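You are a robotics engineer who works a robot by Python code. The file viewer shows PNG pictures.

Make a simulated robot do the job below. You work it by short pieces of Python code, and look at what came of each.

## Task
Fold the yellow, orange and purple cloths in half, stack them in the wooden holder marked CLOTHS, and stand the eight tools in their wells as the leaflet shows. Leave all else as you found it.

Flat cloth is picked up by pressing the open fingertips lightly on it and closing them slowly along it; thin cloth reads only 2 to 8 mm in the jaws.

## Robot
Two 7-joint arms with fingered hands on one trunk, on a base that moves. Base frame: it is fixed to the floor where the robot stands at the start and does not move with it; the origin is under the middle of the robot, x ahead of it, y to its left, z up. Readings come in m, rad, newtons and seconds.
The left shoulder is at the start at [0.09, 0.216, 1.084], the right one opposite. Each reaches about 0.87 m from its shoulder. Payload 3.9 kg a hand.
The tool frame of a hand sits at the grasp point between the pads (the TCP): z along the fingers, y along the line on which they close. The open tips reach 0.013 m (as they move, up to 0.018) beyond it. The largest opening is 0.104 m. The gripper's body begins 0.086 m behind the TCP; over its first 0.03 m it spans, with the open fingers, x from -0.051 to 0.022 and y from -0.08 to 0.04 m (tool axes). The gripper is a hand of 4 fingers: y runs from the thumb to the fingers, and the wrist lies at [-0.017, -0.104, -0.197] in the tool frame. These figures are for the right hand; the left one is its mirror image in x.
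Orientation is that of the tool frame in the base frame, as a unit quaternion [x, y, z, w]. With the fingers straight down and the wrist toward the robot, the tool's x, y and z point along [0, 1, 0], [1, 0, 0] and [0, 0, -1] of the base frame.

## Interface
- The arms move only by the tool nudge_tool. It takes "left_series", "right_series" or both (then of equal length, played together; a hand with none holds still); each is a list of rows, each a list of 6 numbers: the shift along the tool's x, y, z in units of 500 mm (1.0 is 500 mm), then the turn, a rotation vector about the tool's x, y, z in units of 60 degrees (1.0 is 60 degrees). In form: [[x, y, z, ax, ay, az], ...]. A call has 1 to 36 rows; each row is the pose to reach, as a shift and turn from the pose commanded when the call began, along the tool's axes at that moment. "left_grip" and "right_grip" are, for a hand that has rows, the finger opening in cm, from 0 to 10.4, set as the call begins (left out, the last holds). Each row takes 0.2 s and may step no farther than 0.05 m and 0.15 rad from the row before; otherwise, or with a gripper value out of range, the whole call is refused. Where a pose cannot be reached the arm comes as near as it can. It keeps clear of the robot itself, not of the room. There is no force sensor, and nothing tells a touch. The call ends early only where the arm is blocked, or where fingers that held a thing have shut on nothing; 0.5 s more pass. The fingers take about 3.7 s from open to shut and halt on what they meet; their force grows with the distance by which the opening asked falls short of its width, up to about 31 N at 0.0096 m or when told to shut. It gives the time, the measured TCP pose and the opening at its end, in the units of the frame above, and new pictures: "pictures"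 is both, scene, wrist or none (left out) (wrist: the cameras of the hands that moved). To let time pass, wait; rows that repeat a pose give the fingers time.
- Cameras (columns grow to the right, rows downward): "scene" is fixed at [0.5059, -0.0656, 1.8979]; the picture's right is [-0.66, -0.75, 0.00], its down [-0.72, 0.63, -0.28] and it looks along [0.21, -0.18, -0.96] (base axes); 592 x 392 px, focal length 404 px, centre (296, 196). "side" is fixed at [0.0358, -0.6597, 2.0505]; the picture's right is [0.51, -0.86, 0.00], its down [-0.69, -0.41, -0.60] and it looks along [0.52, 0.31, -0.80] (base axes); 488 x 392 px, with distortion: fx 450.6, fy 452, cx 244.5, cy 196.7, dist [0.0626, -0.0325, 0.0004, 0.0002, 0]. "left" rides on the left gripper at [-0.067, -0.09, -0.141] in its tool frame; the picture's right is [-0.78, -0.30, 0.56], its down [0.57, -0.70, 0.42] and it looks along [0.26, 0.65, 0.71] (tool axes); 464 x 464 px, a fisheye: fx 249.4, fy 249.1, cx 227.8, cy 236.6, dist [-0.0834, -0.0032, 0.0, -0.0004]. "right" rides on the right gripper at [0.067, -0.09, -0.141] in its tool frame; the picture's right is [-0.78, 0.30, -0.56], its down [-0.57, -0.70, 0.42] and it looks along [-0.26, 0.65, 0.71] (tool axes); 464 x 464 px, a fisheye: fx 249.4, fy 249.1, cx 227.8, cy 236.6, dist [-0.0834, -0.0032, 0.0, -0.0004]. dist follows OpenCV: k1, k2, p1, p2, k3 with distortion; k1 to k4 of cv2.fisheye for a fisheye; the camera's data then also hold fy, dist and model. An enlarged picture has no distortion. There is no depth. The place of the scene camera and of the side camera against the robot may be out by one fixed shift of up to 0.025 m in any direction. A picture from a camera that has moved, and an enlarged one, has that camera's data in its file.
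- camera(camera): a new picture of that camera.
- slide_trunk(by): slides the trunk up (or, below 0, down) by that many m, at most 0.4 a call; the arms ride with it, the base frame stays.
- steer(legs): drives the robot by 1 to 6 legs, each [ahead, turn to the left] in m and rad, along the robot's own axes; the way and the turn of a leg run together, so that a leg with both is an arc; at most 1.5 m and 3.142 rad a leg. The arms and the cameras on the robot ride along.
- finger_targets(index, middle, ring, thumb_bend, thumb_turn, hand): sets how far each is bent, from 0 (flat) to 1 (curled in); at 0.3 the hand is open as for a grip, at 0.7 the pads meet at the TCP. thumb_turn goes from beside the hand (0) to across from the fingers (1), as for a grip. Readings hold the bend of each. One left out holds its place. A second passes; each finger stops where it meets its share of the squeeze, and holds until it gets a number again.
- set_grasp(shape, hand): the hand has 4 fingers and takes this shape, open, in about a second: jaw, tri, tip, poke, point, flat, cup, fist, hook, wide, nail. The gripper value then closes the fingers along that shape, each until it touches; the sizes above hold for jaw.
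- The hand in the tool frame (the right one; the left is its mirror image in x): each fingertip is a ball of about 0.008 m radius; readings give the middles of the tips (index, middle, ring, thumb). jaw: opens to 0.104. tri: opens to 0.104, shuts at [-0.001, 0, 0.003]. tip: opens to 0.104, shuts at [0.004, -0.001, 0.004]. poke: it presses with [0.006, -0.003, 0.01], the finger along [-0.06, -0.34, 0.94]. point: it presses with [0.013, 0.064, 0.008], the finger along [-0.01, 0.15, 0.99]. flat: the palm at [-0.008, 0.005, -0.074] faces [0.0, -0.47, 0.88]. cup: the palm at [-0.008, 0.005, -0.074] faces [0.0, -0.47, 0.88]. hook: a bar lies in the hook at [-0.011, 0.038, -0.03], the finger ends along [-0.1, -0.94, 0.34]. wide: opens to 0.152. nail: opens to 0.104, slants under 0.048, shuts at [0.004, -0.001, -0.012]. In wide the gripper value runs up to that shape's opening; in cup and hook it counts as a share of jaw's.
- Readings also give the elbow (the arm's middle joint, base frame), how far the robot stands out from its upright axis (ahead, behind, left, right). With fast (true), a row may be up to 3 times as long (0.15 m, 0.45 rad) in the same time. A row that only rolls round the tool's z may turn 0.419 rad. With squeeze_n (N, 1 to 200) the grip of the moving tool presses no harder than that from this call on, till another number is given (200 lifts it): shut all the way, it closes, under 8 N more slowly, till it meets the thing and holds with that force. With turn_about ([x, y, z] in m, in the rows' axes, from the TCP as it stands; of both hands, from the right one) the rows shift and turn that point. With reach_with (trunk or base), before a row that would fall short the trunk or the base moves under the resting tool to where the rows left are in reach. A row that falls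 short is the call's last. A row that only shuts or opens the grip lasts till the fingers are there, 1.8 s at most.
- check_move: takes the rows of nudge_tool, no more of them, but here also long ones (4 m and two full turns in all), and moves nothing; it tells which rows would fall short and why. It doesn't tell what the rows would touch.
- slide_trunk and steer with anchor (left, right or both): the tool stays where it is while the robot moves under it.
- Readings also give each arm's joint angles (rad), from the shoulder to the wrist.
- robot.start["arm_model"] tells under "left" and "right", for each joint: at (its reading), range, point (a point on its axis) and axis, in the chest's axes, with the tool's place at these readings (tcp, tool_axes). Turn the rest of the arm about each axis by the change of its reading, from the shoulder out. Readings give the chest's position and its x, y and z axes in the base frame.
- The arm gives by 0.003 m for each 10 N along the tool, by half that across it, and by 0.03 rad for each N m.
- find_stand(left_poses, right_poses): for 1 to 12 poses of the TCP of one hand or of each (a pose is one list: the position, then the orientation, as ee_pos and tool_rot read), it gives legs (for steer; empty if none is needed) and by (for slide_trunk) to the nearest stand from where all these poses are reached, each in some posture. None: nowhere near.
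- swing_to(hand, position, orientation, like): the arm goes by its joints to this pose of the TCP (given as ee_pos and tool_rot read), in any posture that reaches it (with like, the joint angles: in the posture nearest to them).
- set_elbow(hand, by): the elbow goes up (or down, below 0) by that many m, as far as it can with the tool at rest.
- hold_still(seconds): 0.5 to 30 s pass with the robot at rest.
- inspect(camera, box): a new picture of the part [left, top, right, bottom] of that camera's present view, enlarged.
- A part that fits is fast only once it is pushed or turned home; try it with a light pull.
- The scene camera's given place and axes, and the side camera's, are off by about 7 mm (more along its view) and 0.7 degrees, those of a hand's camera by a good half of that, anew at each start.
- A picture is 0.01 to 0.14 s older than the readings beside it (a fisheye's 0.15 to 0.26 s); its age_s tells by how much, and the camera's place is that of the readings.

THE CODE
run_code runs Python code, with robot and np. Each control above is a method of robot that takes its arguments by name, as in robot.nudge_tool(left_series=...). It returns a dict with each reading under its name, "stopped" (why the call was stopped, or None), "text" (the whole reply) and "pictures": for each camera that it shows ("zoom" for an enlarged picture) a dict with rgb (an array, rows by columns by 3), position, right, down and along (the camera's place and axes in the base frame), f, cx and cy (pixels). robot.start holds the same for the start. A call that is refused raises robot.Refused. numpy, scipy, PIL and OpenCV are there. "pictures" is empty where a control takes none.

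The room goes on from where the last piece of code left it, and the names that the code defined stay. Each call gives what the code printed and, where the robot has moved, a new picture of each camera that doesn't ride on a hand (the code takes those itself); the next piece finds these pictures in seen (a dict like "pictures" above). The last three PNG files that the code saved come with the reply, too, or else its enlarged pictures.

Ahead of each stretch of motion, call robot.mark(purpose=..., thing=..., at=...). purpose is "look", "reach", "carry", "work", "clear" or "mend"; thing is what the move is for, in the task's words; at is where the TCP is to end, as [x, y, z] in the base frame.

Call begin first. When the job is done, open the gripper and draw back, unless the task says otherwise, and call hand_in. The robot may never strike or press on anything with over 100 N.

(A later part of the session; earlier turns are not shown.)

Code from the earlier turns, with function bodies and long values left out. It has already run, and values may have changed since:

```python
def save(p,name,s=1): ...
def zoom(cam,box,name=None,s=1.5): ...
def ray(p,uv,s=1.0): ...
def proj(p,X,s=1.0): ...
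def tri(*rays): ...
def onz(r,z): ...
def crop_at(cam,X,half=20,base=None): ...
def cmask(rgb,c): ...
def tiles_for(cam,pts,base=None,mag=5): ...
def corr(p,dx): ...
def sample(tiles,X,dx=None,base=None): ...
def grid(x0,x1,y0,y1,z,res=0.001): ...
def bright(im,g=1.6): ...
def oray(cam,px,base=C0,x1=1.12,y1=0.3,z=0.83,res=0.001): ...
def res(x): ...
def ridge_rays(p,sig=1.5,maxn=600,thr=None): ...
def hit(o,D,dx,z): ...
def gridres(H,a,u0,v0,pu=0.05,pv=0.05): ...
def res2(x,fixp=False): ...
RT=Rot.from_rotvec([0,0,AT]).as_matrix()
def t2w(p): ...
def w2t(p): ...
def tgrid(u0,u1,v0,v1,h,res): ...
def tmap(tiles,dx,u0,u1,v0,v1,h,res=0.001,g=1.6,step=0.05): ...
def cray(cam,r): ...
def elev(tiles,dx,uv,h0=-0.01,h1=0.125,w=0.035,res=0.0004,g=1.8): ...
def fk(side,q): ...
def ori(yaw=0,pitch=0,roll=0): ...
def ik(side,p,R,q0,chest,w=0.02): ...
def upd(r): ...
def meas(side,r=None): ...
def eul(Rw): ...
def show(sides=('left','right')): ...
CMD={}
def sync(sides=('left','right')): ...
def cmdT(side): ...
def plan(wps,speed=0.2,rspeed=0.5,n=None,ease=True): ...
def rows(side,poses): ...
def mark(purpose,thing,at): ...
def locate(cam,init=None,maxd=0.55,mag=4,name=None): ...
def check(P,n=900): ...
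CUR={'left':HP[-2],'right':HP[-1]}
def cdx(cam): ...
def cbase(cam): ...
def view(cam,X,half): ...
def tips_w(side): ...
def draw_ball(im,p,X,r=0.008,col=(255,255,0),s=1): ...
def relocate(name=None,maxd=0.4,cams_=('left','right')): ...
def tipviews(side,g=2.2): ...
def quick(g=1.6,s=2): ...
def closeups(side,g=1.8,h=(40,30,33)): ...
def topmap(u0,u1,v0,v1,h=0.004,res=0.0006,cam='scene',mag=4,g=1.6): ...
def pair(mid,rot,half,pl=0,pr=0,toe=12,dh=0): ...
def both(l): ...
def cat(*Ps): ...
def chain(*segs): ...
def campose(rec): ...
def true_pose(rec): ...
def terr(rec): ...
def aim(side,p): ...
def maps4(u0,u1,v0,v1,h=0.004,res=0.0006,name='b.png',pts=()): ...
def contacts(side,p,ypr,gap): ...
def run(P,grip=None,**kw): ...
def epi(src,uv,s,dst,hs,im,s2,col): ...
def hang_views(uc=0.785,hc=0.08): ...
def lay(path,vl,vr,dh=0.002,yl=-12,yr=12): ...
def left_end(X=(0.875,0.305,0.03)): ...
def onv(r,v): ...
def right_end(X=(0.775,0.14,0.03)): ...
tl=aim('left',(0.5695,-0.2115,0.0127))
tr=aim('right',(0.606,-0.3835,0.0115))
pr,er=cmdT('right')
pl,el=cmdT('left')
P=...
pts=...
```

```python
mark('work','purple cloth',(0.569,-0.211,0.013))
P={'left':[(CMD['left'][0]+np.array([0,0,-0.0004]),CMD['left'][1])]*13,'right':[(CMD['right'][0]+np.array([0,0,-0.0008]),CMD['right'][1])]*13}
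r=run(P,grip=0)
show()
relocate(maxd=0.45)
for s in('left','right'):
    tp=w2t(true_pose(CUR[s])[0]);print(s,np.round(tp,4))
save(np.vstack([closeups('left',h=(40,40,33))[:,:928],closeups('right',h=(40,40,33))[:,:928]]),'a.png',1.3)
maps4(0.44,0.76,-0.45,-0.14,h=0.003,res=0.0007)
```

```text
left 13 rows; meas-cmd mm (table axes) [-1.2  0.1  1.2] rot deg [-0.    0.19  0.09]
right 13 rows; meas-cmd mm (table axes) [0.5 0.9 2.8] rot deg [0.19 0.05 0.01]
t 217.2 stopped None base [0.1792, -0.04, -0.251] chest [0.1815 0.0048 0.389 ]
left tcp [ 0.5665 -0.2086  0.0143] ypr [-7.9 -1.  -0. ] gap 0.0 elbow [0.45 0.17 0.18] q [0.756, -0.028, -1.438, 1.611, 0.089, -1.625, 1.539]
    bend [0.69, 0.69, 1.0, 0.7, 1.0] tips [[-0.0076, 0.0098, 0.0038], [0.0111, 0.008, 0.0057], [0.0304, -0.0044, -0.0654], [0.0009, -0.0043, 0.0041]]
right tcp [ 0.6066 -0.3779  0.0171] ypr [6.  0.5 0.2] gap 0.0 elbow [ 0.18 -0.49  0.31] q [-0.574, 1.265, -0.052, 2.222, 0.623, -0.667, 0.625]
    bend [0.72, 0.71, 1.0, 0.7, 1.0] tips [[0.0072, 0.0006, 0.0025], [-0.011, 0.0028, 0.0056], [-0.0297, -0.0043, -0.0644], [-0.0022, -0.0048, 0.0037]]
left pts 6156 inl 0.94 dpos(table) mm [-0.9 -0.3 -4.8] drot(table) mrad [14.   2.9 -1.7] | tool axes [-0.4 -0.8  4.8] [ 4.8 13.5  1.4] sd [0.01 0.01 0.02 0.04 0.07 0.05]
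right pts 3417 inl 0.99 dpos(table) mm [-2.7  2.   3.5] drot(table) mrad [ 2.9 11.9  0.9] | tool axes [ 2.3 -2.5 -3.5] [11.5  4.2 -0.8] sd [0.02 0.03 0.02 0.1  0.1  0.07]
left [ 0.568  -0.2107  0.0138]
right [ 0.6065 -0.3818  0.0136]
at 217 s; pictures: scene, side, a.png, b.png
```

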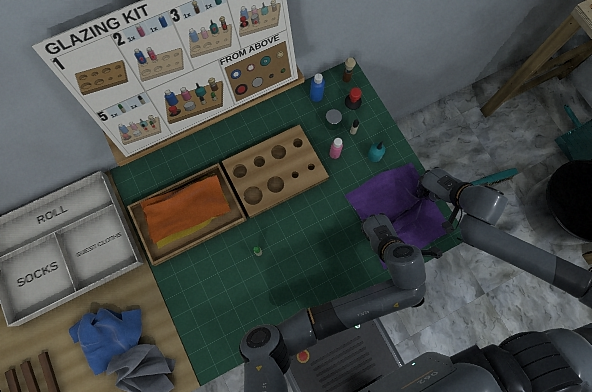

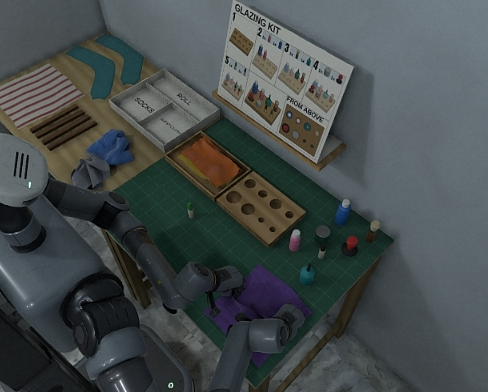

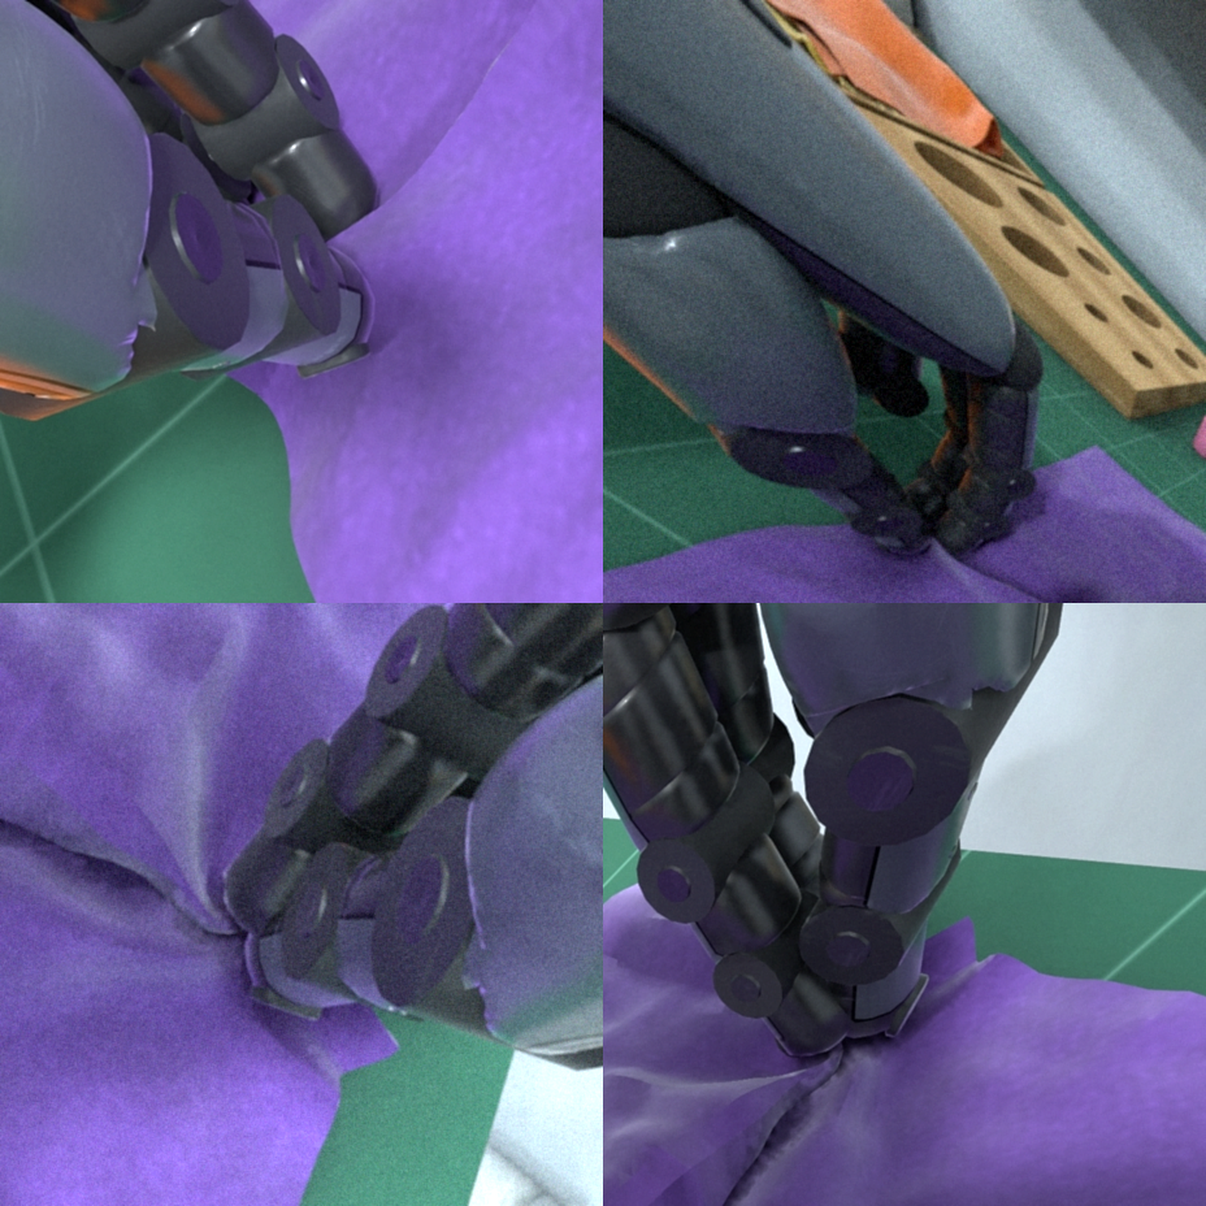

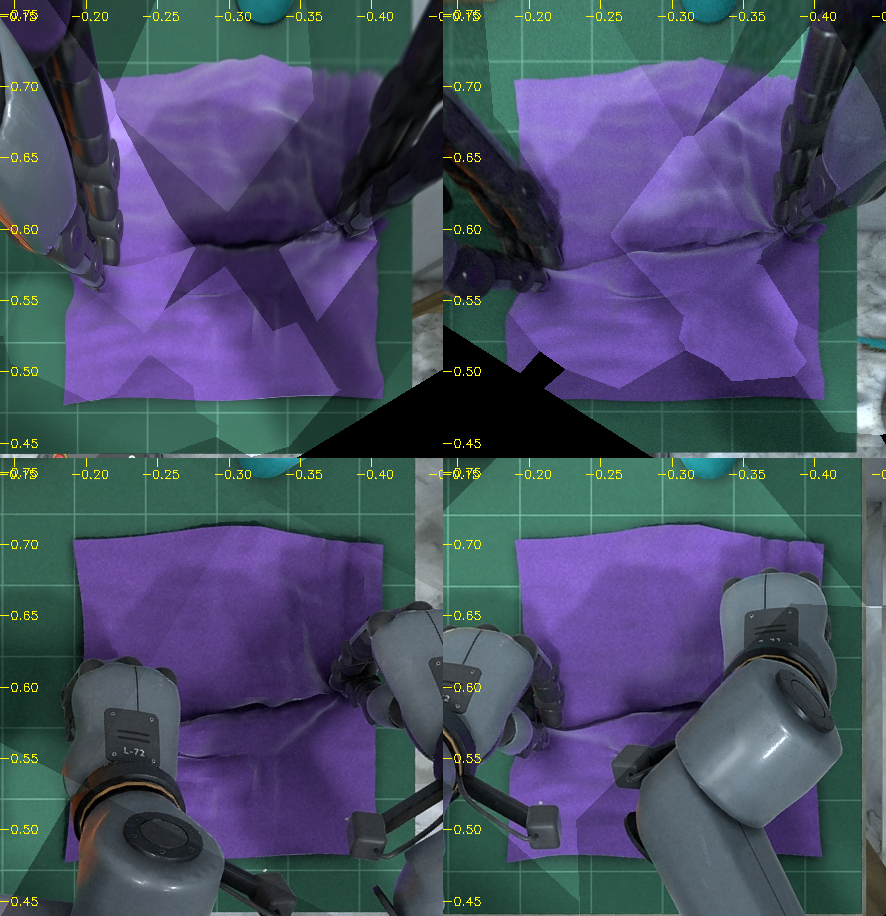

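```python
mark('mend','purple cloth',(0.606,-0.382,0.014))
pl,el=cmdT('left');pr,er=cmdT('right')
P=chain(({'left':[(pl+[0,0,0.008],el)],'right':[((pr[0],pr[1],0.0176),(6,-3,0))]},dict(n=1)),
        ({'left':[(pl+[0.003,0,0.018],el)],'right':[((pr[0]+0.006,pr[1],0.0176),(6,-3,0))]},dict(n=11,ease=False)))
r=run(P,grip={'right':7.0})
show()
relocate(maxd=0.45)
pts=[]
for s in('left','right'):
    tp=w2t(true_pose(CUR[s])[0]);print(s,np.round(tp,4),np.round(terr(CUR[s])[0],4))
    c=contacts(s,tp,cmdT(s)[1],0.0 if s=='left' else 0.07);pts+=c
save(np.vstack([closeups('left',h=(40,40,33))[:,:928],closeups('right',h=(50,50,33))[:,:928]]),'a.png',1.3)
maps4(0.44,0.76,-0.45,-0.14,h=0.003,res=0.0007,pts=pts)
```

```text
left 12 rows; meas-cmd mm (table axes) [-0.2 -0.2 -0. ] rot deg [0.16 0.2  0.08]
right 12 rows; meas-cmd mm (table axes) [ 0.   0.  -0.4] rot deg [ 0.01  0.01 -0.08]
t 220.2 stopped None base [0.1792, -0.04, -0.251] chest [0.1824 0.0043 0.389 ]
left tcp [ 0.5705 -0.209   0.0311] ypr [-7.9 -1.   0.1] gap 0.0 elbow [0.45 0.17 0.18] q [0.768, -0.031, -1.408, 1.637, 0.099, -1.658, 1.517]
    bend [0.69, 0.69, 1.0, 0.7, 1.0] tips [[-0.0082, 0.0103, 0.0029], [0.0111, 0.008, 0.0057], [0.0304, -0.0044, -0.0654], [0.0009, -0.0043, 0.0041]]
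right tcp [ 0.6121 -0.3788  0.0172] ypr [ 5.9 -3.   0. ] gap 0.0697 elbow [ 0.2  -0.5   0.32] q [-0.501, 1.319, -0.089, 2.208, 0.703, -0.728, 0.623]
    bend [0.43, 0.43, 0.95, 0.43, 0.99] tips [[0.0105, 0.0432, 0.0046], [-0.011, 0.0431, 0.0035], [-0.0288, -0.0071, -0.0547], [0.0002, -0.0438, 0.0021]]
left pts 6024 inl 0.94 dpos(table) mm [-0.7 -0.5 -4.9] drot(table) mrad [14.1  3.5 -1.4] | tool axes [-0.6 -0.6  5. ] [ 5.4 13.5  1.1] sd [0.02 0.02 0.02 0.04 0.07 0.04]
right pts 3330 inl 0.98 dpos(table) mm [-2.3  1.9  3.3] drot(table) mrad [ 3.3 12.   1.4] | tool axes [ 2.1 -2.3 -3.2] [11.6  4.5 -1.7] sd [0.03 0.03 0.02 0.12 0.12 0.07]
left [ 0.572  -0.2113  0.0302] [ 0.0015 -0.0023 -0.0009]
right [ 0.6122 -0.3827  0.0136] [ 0.0001 -0.0038 -0.0036]
at 220 s; pictures: scene, side, a.png, b.png
```

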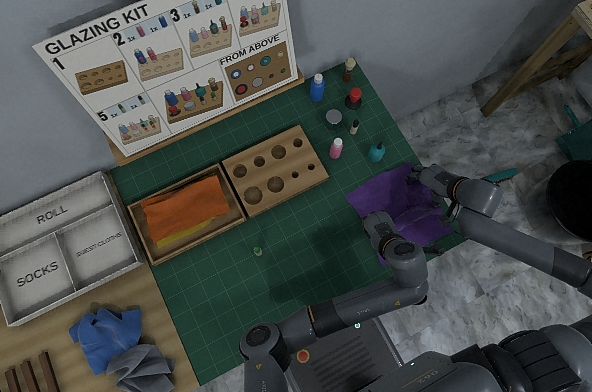

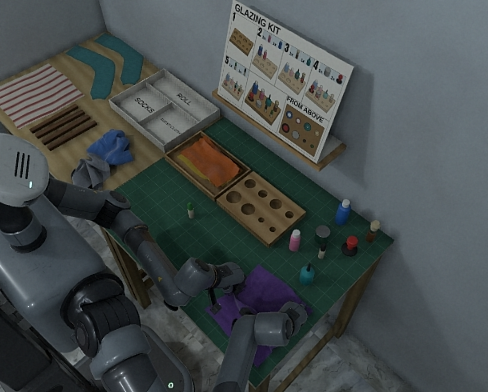

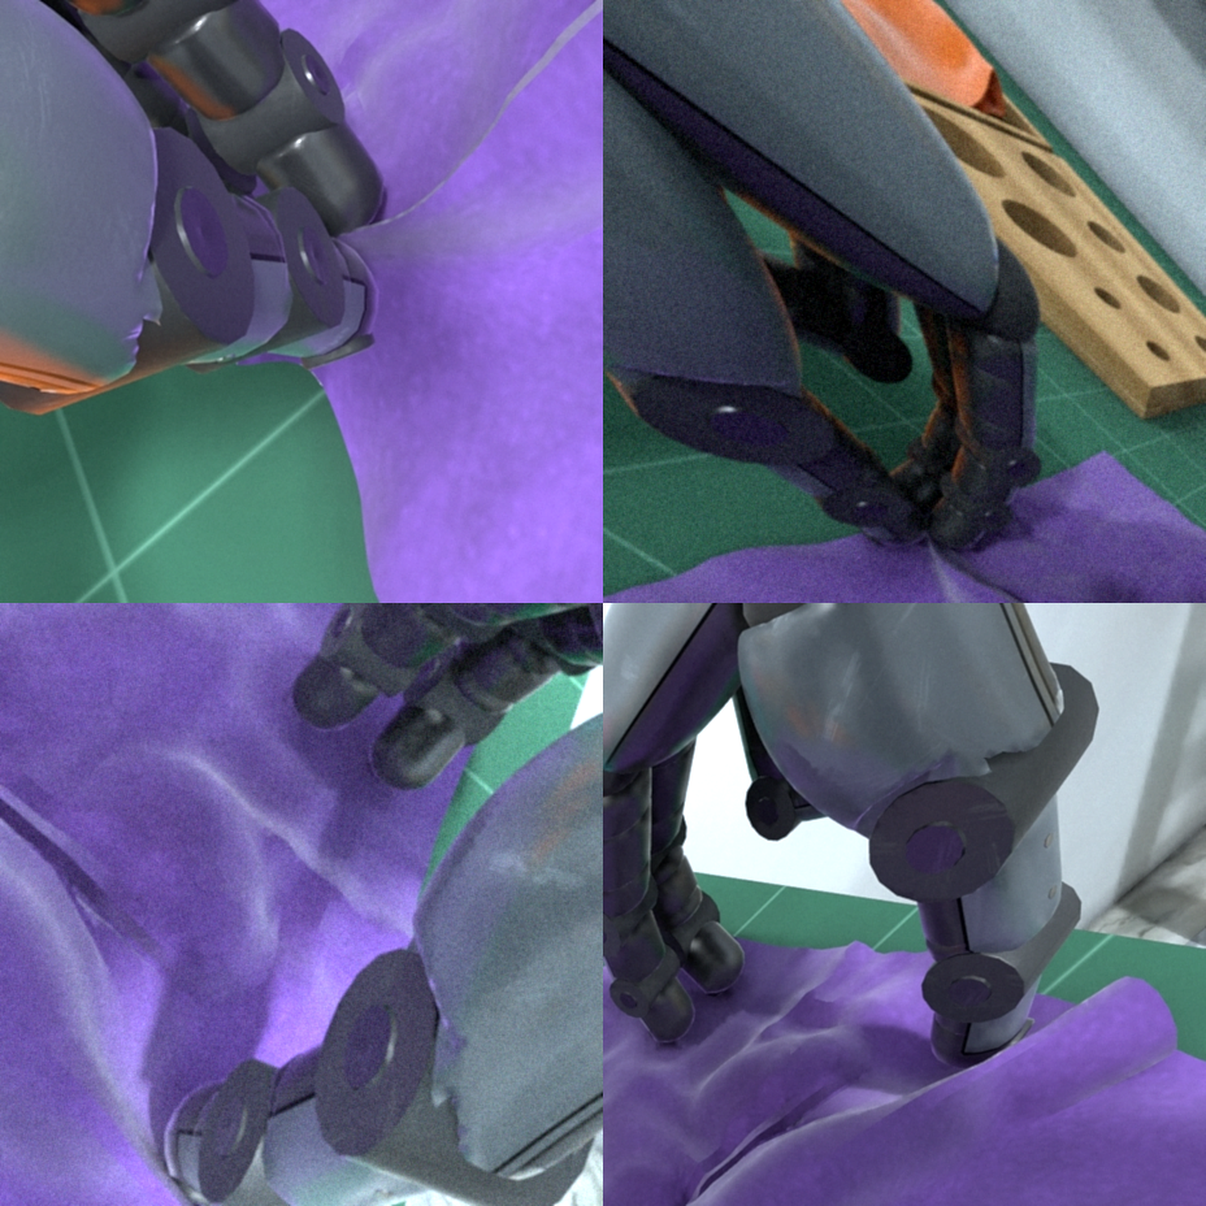

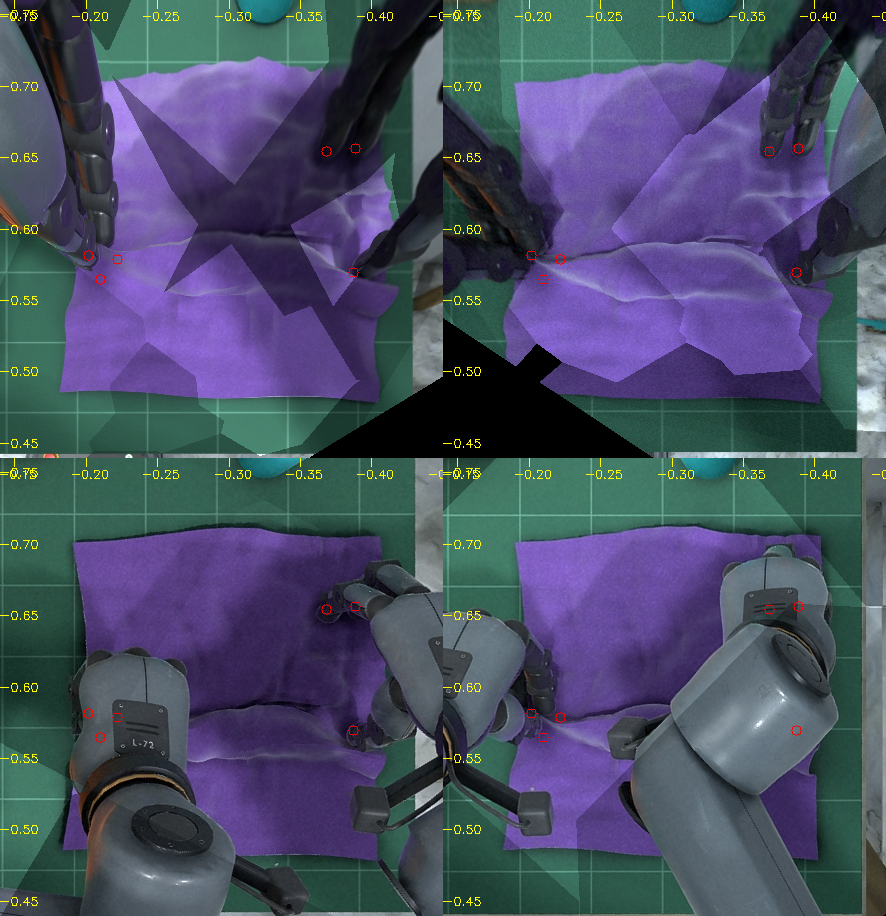

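```python
mark('mend','purple cloth',(0.578,-0.383,0.012))
e=aim('right',(0,0,0));print(e)
W={'right':[(np.array([0.606,-0.383,0.036])+e,(5,-1,0)),(np.array([0.575,-0.383,0.041])+e,(4,0.6,0)),(np.array([0.557,-0.383,0.030])+e,(4,0.6,0)),(np.array([0.557,-0.383,0.0145])+e,(4,0.6,0)),(np.array([0.566,-0.383,0.0130])+e,(4,0.6,0)),(np.array([0.578,-0.383,0.0125])+e,(4,0.6,0))]}
P=plan(W,speed=0.055)
r=check(P,300)
if 'every row is in reach' in r['text']: r=run(P,grip={'right':5.0})
show(('right',))
relocate(maxd=0.45)
pts=[]
for s in('left','right'):
    tp=w2t(true_pose(CUR[s])[0]);print(s,np.round(tp,4),np.round(terr(CUR[s])[0],4))
    c=contacts(s,tp,cmdT(s)[1],0.0 if s=='left' else 0.05);pts+=c
save(closeups('right',h=(50,50,33))[:,:928],'a.png',1.5)
maps4(0.44,0.76,-0.45,-0.14,h=0.003,res=0.0007,pts=pts)
```

```text
[-0.0001  0.0038  0.004 ]
check(13 rows): every row is in reach
right 13 rows; meas-cmd mm (table axes) [ 0.5  0.2 -0. ] rot deg [-0.22  0.16  0.06]
t 223.1 stopped None base [0.1792, -0.04, -0.251] chest [0.1824 0.0043 0.389 ]
right tcp [ 0.5784 -0.379   0.0165] ypr [ 4.1  0.4 -0.2] gap 0.0489 elbow [ 0.15 -0.48  0.31] q [-0.71, 1.204, 0.024, 2.29, 0.545, -0.681, 0.641]
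    bend [0.51, 0.51, 0.95, 0.51, 1.0] tips [[0.0098, 0.0327, 0.0045], [-0.0113, 0.0319, 0.0042], [-0.0288, -0.0071, -0.0547], [-0.0003, -0.0323, 0.0031]]
left pts 6047 inl 0.94 dpos(table) mm [-0.9 -0.5 -4.9] drot(table) mrad [14.2  3.1 -1.4] | tool axes [-0.6 -0.7  4.9] [ 5.  13.7  1.2] sd [0.02 0.02 0.02 0.04 0.07 0.04]
right pts 4626 inl 0.98 dpos(table) mm [-3.6  1.5  4.4] drot(table) mrad [ 3.5 11.9 -0. ] | tool axes [ 1.8 -3.4 -4.4] [11.6  4.3  0. ] sd [0.02 0.02 0.02 0.06 0.09 0.05]
left [ 0.5719 -0.2113  0.0302] [ 0.0015 -0.0023 -0.0008]
right [ 0.5773 -0.3836  0.0137] [-0.0011 -0.0047 -0.0027]
at 223 s; pictures: scene, side, a.png, b.png
```

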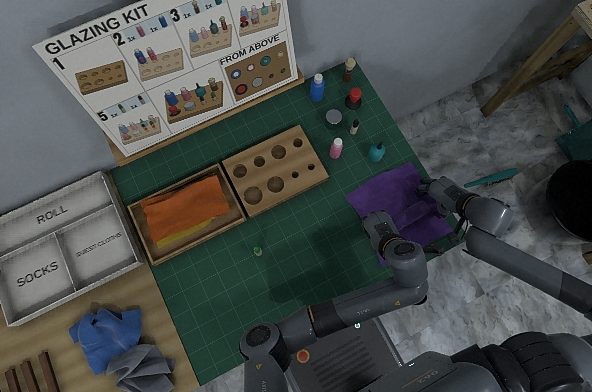

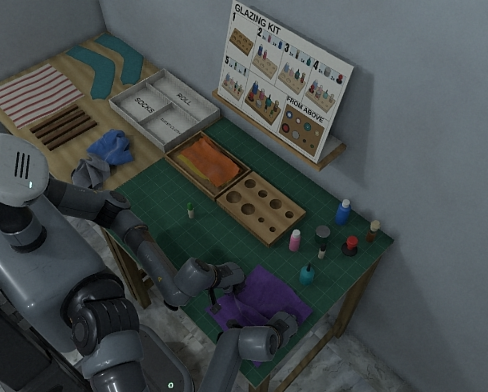

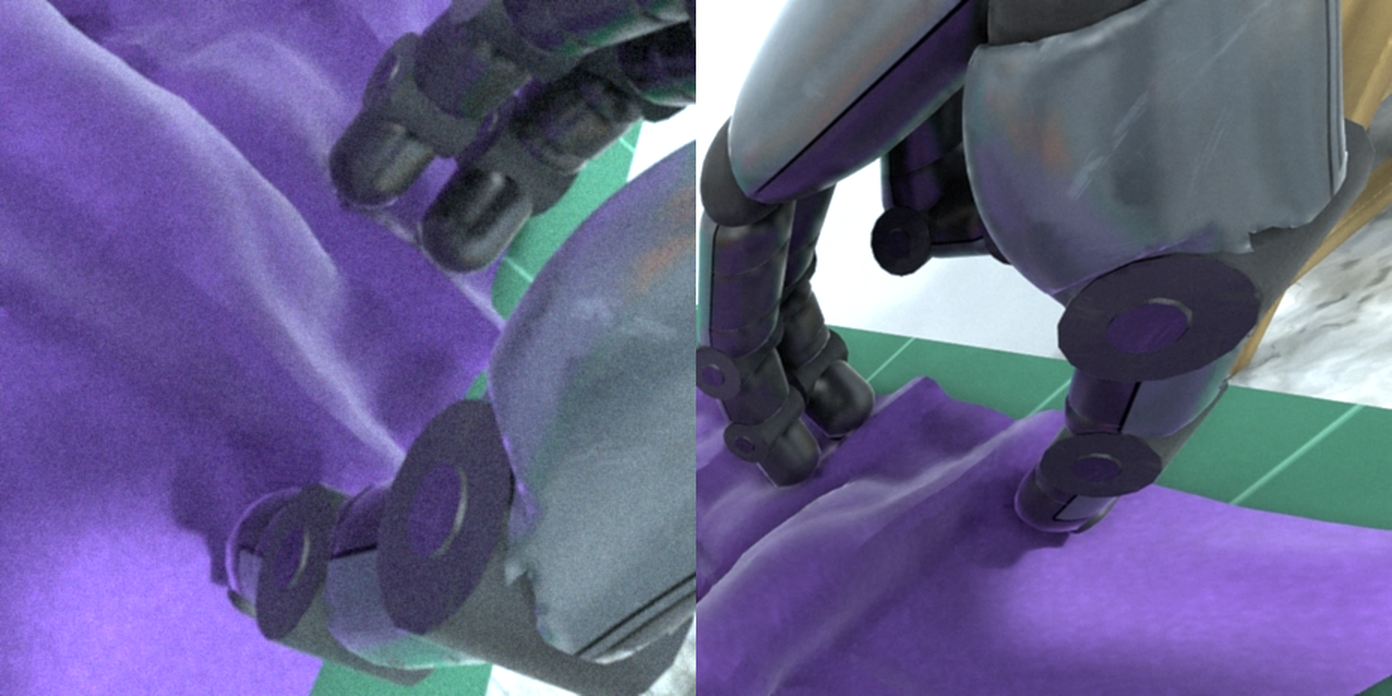

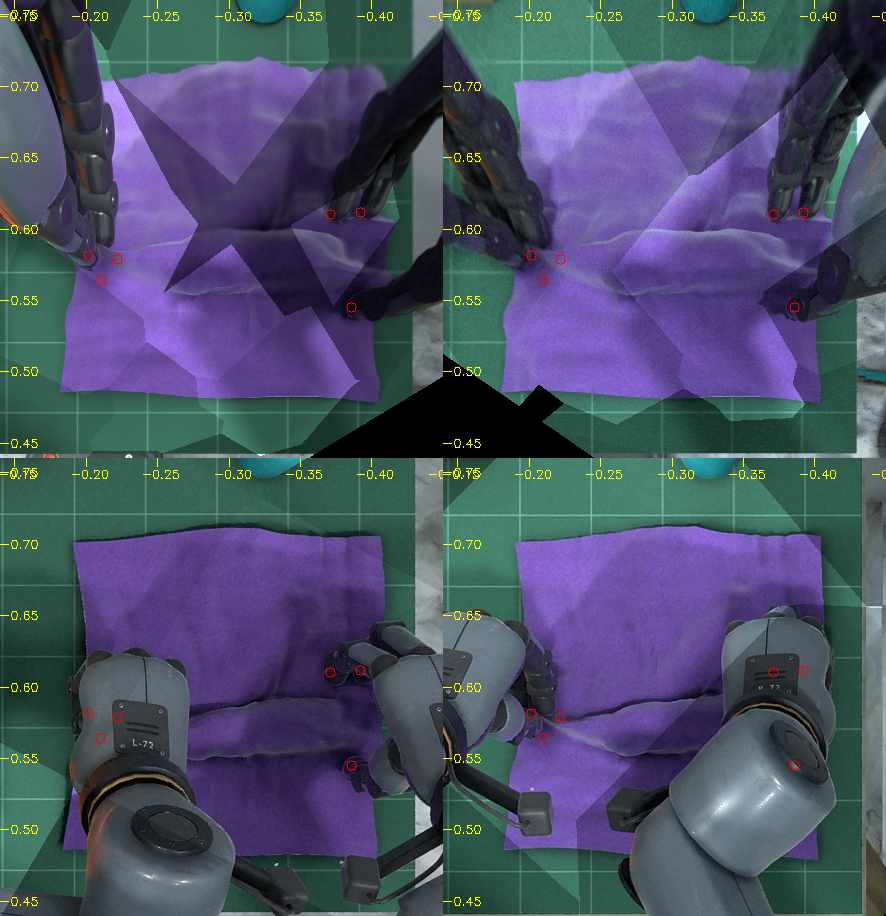

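```python
mark('work','purple cloth',(0.578,-0.383,0.012))
pr,er=cmdT('right')
P={'right':[(t2w((pr[0],pr[1],0.0146)),RT@ori(4,0.9,0))]*10}
r=run(P,grip=0)
show(('right',))
relocate(maxd=0.45)
for s in('left','right'):
    tp=w2t(true_pose(CUR[s])[0]);print(s,np.round(tp,4))
save(closeups('right',h=(40,40,33))[:,:928],'a.png',1.5)
maps4(0.44,0.76,-0.45,-0.14,h=0.003,res=0.0007)
```

```text
right 10 rows; meas-cmd mm (table axes) [1.  0.3 1.9] rot deg [-0.07 -0.09  0.22]
t 225.6 stopped None base [0.1792, -0.04, -0.251] chest [0.1825 0.0046 0.389 ]
right tcp [ 0.5789 -0.3788  0.0165] ypr [ 4.2  1.  -0.1] gap 0.0 elbow [ 0.15 -0.48  0.31] q [-0.714, 1.194, 0.024, 2.288, 0.534, -0.67, 0.639]
    bend [0.68, 0.71, 0.95, 0.7, 1.0] tips [[0.006, 0.0061, 0.005], [-0.0111, 0.0042, 0.005], [-0.0288, -0.0071, -0.0547], [0.0001, -0.0119, 0.0047]]
left pts 6412 inl 0.93 dpos(table) mm [-0.8 -0.4 -4.8] drot(table) mrad [13.8  2.9 -1.3] | tool axes [-0.5 -0.7  4.8] [ 4.8 13.2  1.1] sd [0.02 0.02 0.02 0.04 0.07 0.04]
right pts 4835 inl 0.98 dpos(table) mm [-2.6  2.3  4.2] drot(table) mrad [ 2.8 11.1  0.1] | tool axes [ 2.5 -2.4 -4.3] [10.9  3.6 -0.1] sd [0.02 0.02 0.02 0.06 0.09 0.06]
left [ 0.5717 -0.2111  0.0303]
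right [ 0.5785 -0.383   0.0139]
at 226 s; pictures: scene, side, a.png, b.png
```

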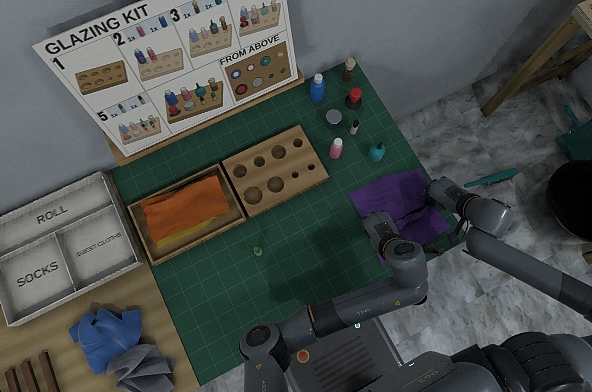

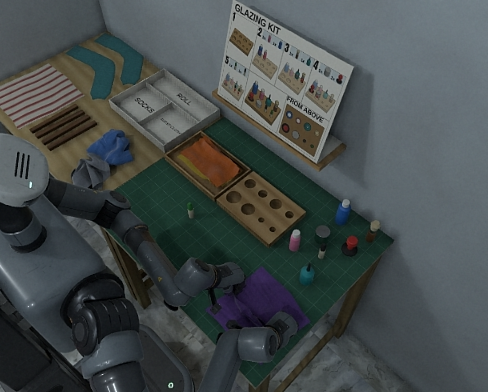

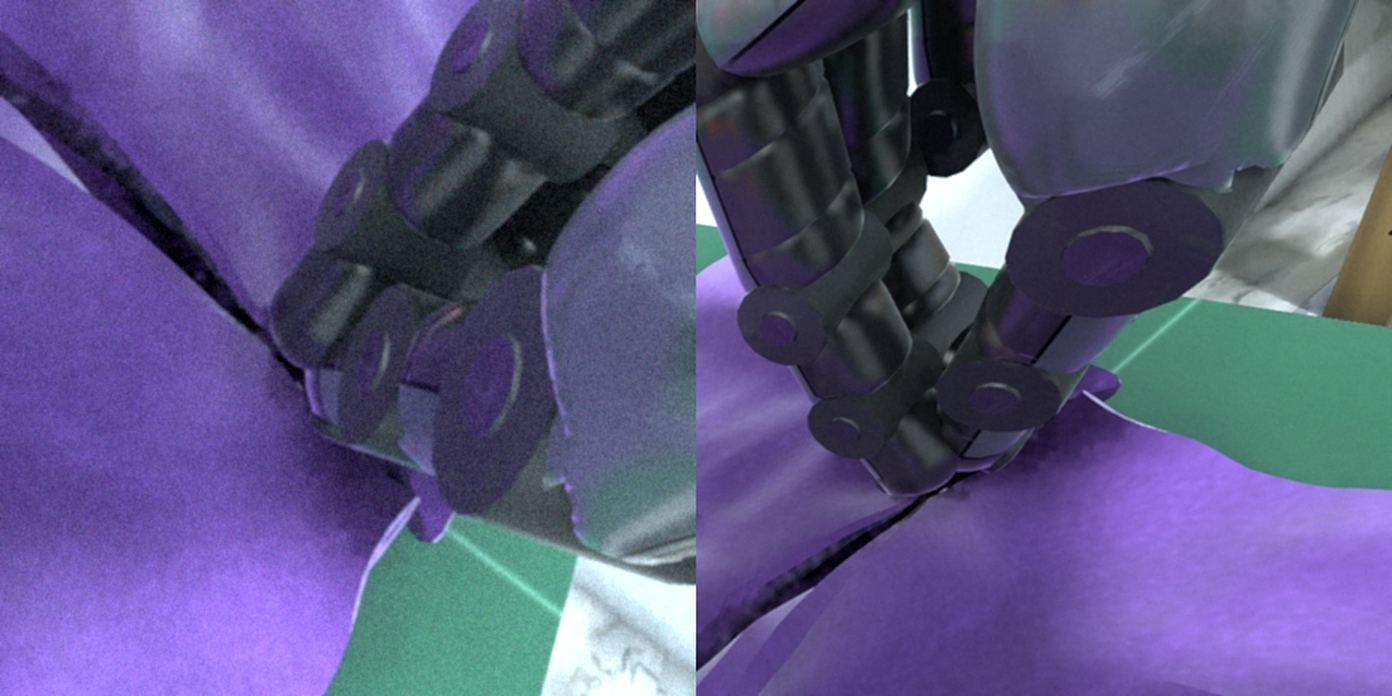

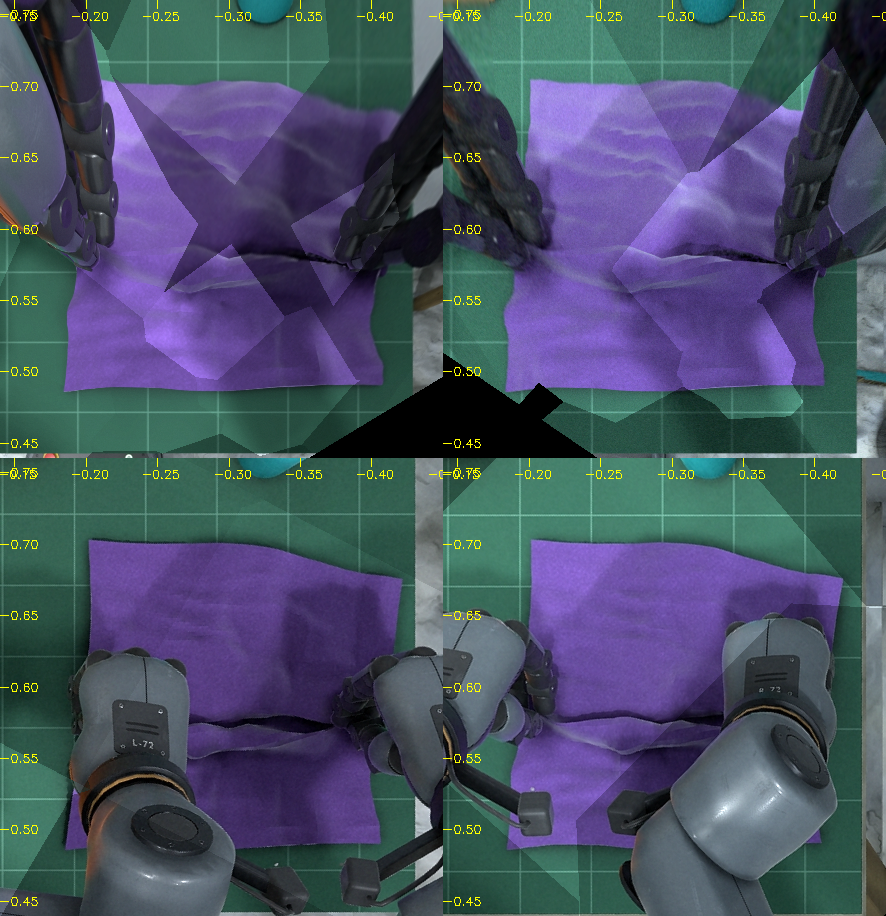

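```python
mark('work','purple cloth',(0.578,-0.383,0.045))
P=plan({'left':[((0.574,-0.2105,0.052),(-9,0,0))],'right':[((0.578,-0.379,0.050),(6,0,0))]},speed=0.05)
r=check(P,300)
if 'every row is in reach' in r['text']: r=run(P)
show()
relocate(maxd=0.45)
save(np.vstack([closeups('left',h=(40,45,33))[:,:928],closeups('right',h=(40,45,33))[:,:928]]),'a.png',1.3)
maps4(0.44,0.76,-0.45,-0.14,h=0.003,res=0.0007)
```

```text
check(5 rows): every row is in reach
left 5 rows; meas-cmd mm (table axes) [ 0.2 -0.2 -0.1] rot deg [-0.17  0.15  0.19]
right 5 rows; meas-cmd mm (table axes) [0.8 0.1 0.2] rot deg [-0.07 -0.09  0.26]
t 227.7 stopped None base [0.1792, -0.04, -0.251] chest [0.1826 0.004  0.3882]
left tcp [ 0.5742 -0.2107  0.0519] ypr [-8.8 -0.1 -0.2] gap 0.0 elbow [0.46 0.16 0.18] q [0.789, -0.031, -1.379, 1.672, 0.103, -1.684, 1.489]
    bend [0.69, 0.69, 1.0, 0.7, 1.0] tips [[-0.0082, 0.0103, 0.0029], [0.0111, 0.008, 0.0057], [0.0304, -0.0044, -0.0654], [0.001, -0.0032, 0.0025]]
right tcp [ 0.5788 -0.3789  0.0502] ypr [ 6.3  0.1 -0.1] gap 0.0 elbow [ 0.15 -0.49  0.35] q [-0.808, 1.295, 0.18, 2.353, 0.679, -0.679, 0.614]
    bend [0.71, 0.71, 1.0, 0.7, 1.0] tips [[0.007, 0.0045, 0.0044], [-0.0108, 0.0027, 0.0036], [-0.0296, -0.0051, -0.063], [-0.0005, -0.0017, 0.0007]]
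left pts 5932 inl 0.93 dpos(table) mm [-0.6 -0.5 -5. ] drot(table) mrad [14.1  3.1 -1. ] | tool axes [-0.6 -0.5  5. ] [ 5.2 13.5  1. ] sd [0.02 0.02 0.02 0.04 0.07 0.04]
right pts 4757 inl 0.99 dpos(table) mm [-2.6  1.1  3.9] drot(table) mrad [ 2.8 10.9 -0.7] | tool axes [ 1.4 -2.5 -3.9] [10.5  4.   0.7] sd [0.02 0.02 0.03 0.06 0.11 0.05]
at 228 s; pictures: scene, side, a.png, b.png
```

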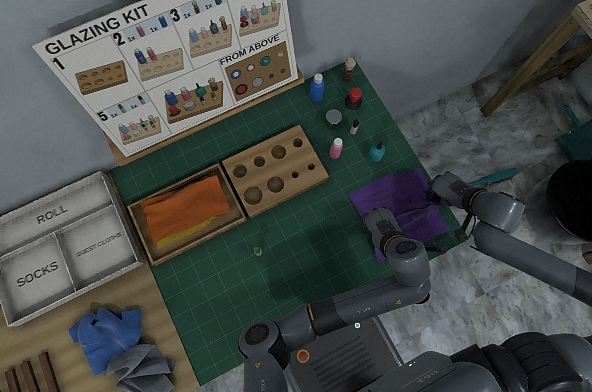

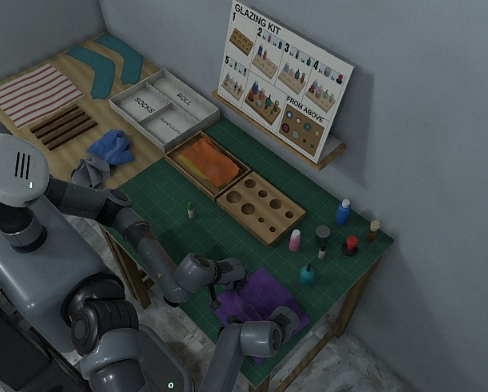

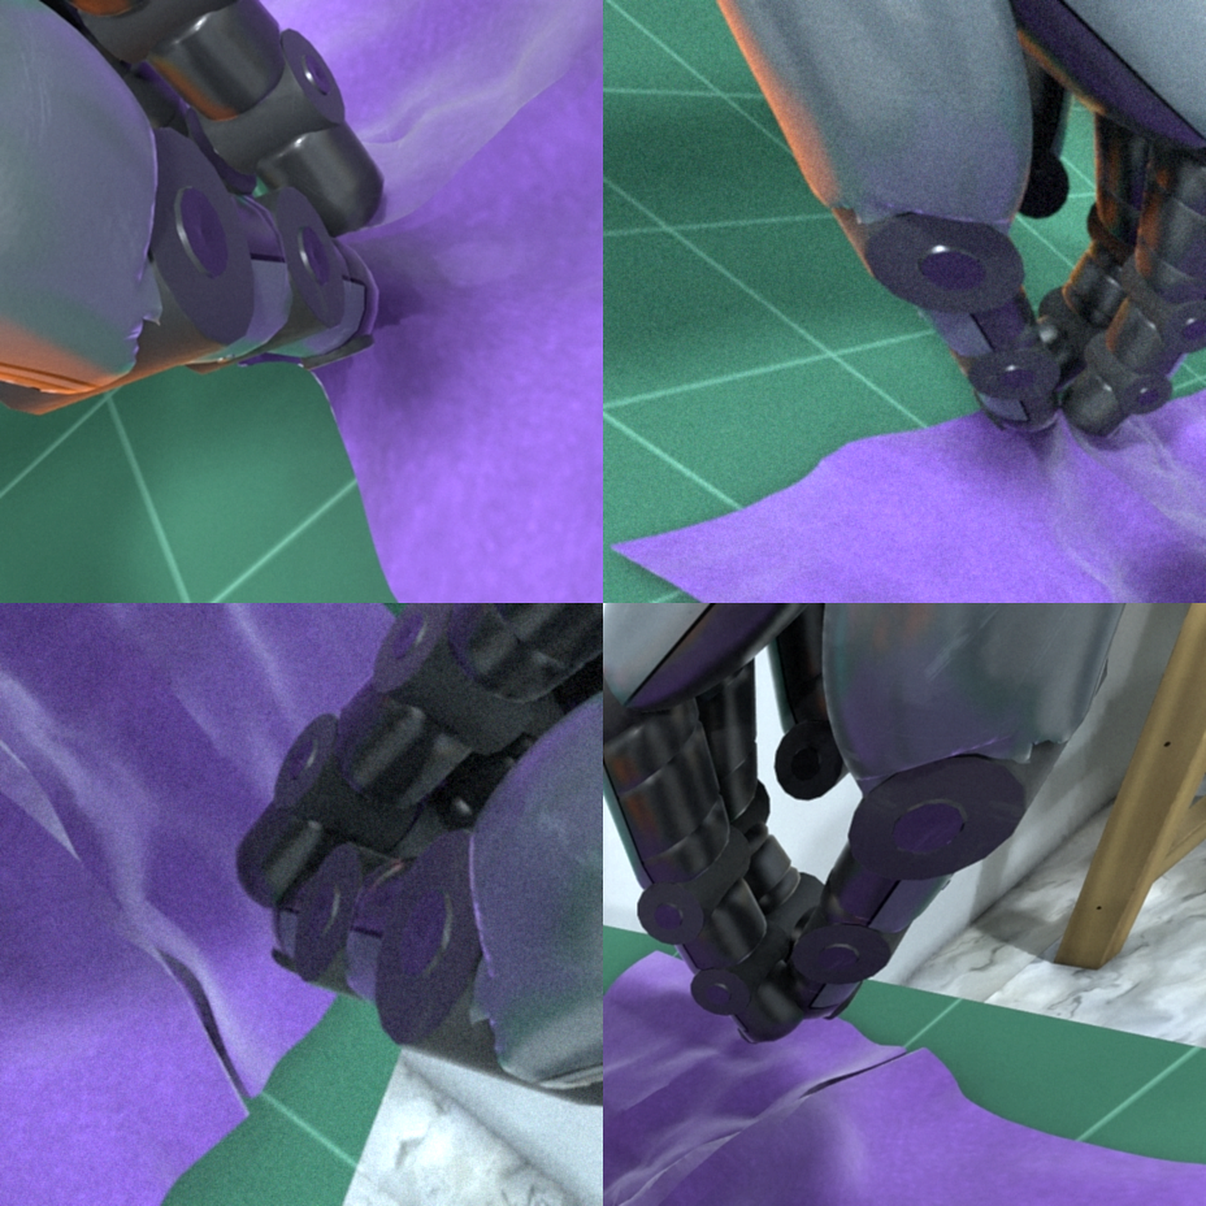

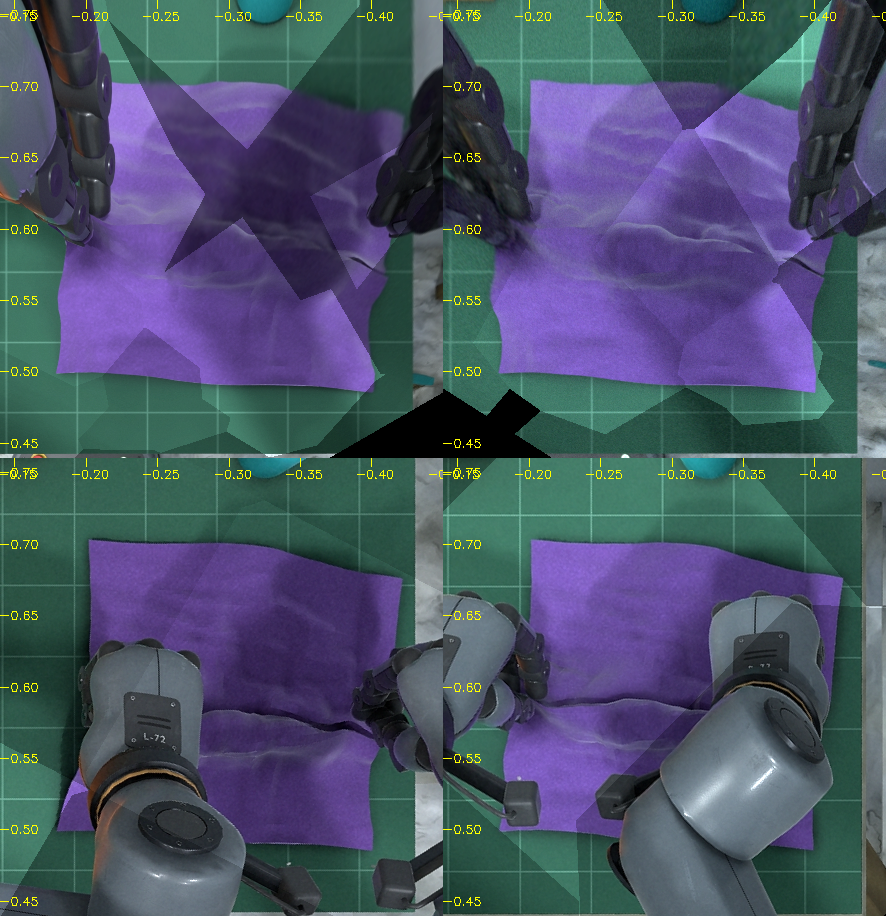

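```python
mark('mend','purple cloth',(0.715,-0.397,0.012))
e=np.array([0.0003,0.004,0.0040])
P=chain(({'right':[(np.array([0.625,-0.392,0.040])+e,(-4,2,0)),(np.array([0.654,-0.396,0.024])+e,(-8,3,0)),(np.array([0.656,-0.396,0.0115])+e,(-8,3,0))]},dict(speed=0.06)),
        ({'right':[(np.array([0.716,-0.394,0.0115])+e,(-8,3,0))]},dict(speed=0.045)))
r=check(P,300)
if 'every row is in reach' in r['text']: r=run(P,grip={'right':6.0})
show(('right',))
relocate(maxd=0.45)
for s in('left','right'):
    tp=w2t(true_pose(CUR[s])[0]);print(s,np.round(tp,4),np.round(terr(CUR[s])[0],4))
q=view('left',t2w([0.60,-0.385,0.01]),62);save(bright(q['rgb'],1.8),'a.png',1.8)
maps4(0.44,0.78,-0.45,-0.14,h=0.003,res=0.0007)
```

```text
check(19 rows): every row is in reach
right 19 rows; meas-cmd mm (table axes) [-0.5  0.2  0.3] rot deg [0.09 0.19 0.02]
t 232.2 stopped None base [0.1792, -0.04, -0.251] chest [0.1825 0.0042 0.3892]
right tcp [ 0.7158 -0.3898  0.0158] ypr [-8.   2.8  0.1] gap 0.0614 elbow [ 0.26 -0.47  0.25] q [-0.087, 1.105, -0.316, 1.955, 0.485, -0.873, 0.827]
    bend [0.46, 0.47, 0.95, 0.47, 1.0] tips [[0.0099, 0.0381, 0.0042], [-0.0112, 0.0383, 0.0052], [-0.0303, -0.0074, -0.0541], [0.0002, -0.0391, 0.003]]
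left pts 5621 inl 0.94 dpos(table) mm [-0.5 -0.5 -4.9] drot(table) mrad [13.8  3.3 -1.3] | tool axes [-0.5 -0.4  4.9] [ 5.3 13.1  1.2] sd [0.02 0.02 0.02 0.05 0.07 0.05]
right pts 3436 inl 0.99 dpos(table) mm [-0.6  3.2  2.3] drot(table) mrad [ 5.5 14.2  3.7] | tool axes [ 3.1 -1.  -2.3] [14.8  3.7 -3.5] sd [0.02 0.04 0.03 0.14 0.13 0.11]
left [ 0.5756 -0.2131  0.0513] [ 0.0017 -0.0025 -0.0007]
right [ 0.7162 -0.3928  0.0111] [ 0.0005 -0.003  -0.0047]
at 232 s; pictures: scene, side, a.png, b.png
```

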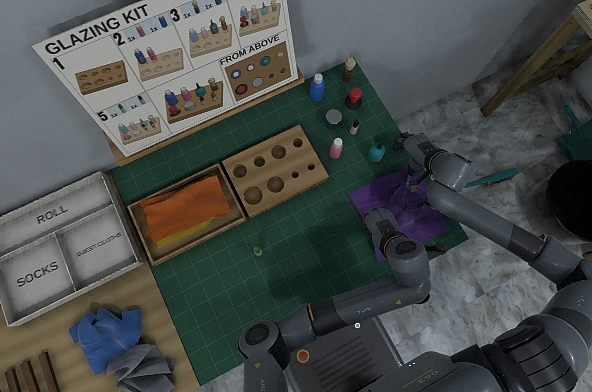

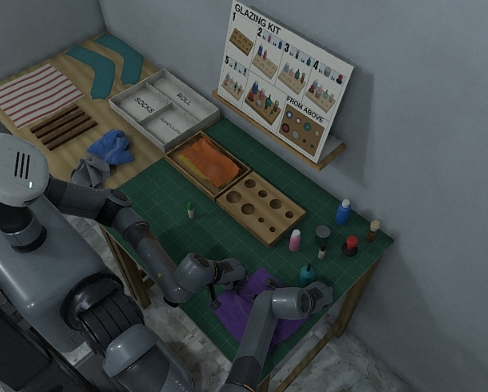

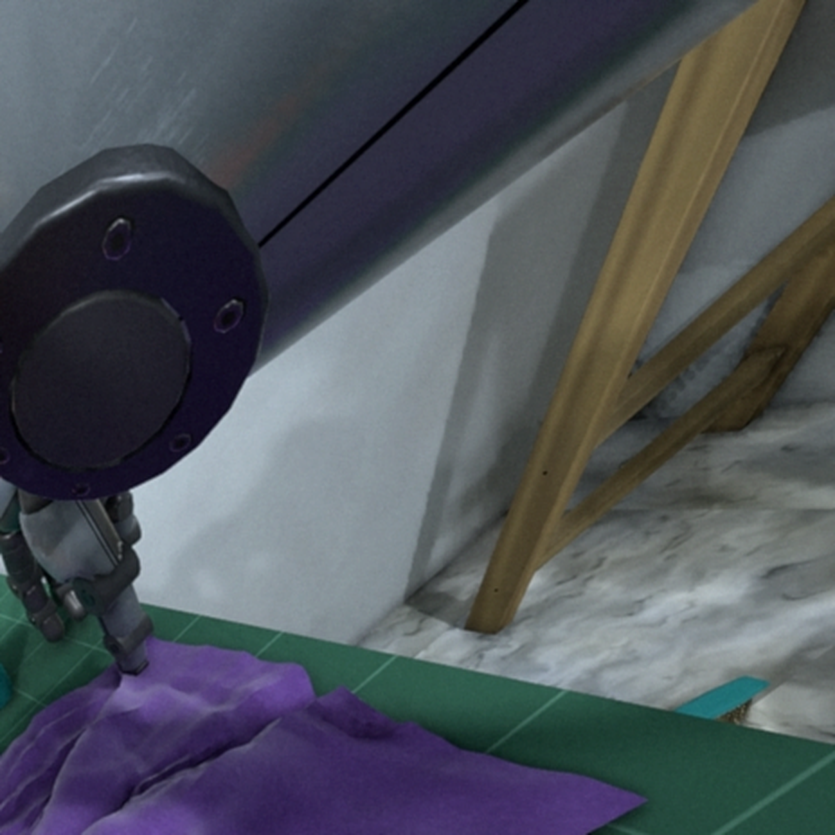

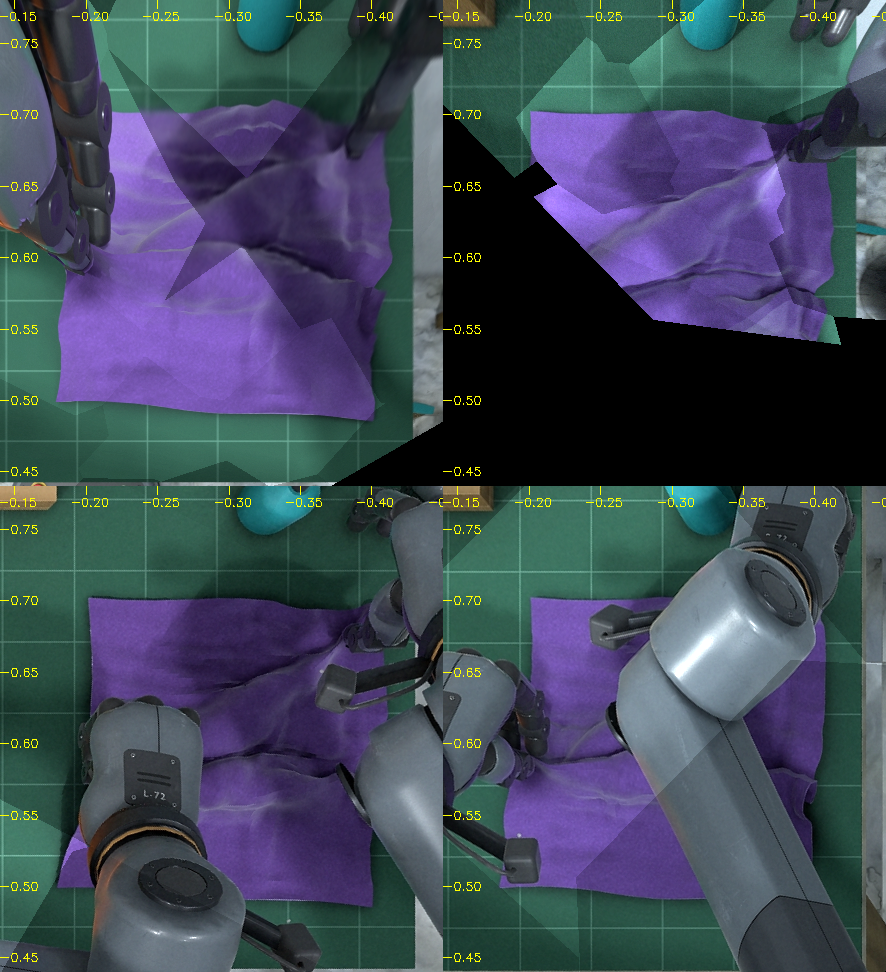

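```python
q=view('side',t2w([0.575,-0.40,0.008]),14);Q_s=q
q2=view('left',t2w([0.578,-0.395,0.008]),20);Q_l=q2
save(bright(q['rgb'],2.2),'a.png',2);save(bright(q2['rgb'],2.2),'b.png',2)
q3=view('scene',t2w([0.578,-0.35,0.008]),26);save(bright(q3['rgb'],2.2),'c.png',1.8)
print(w2t(q['position']),w2t(q3['position']))
```

```text
[ 0.2021 -0.6284  1.2365] [0.5049 0.0718 1.0795]
at 232 s; pictures: a.png, b.png, c.png
```

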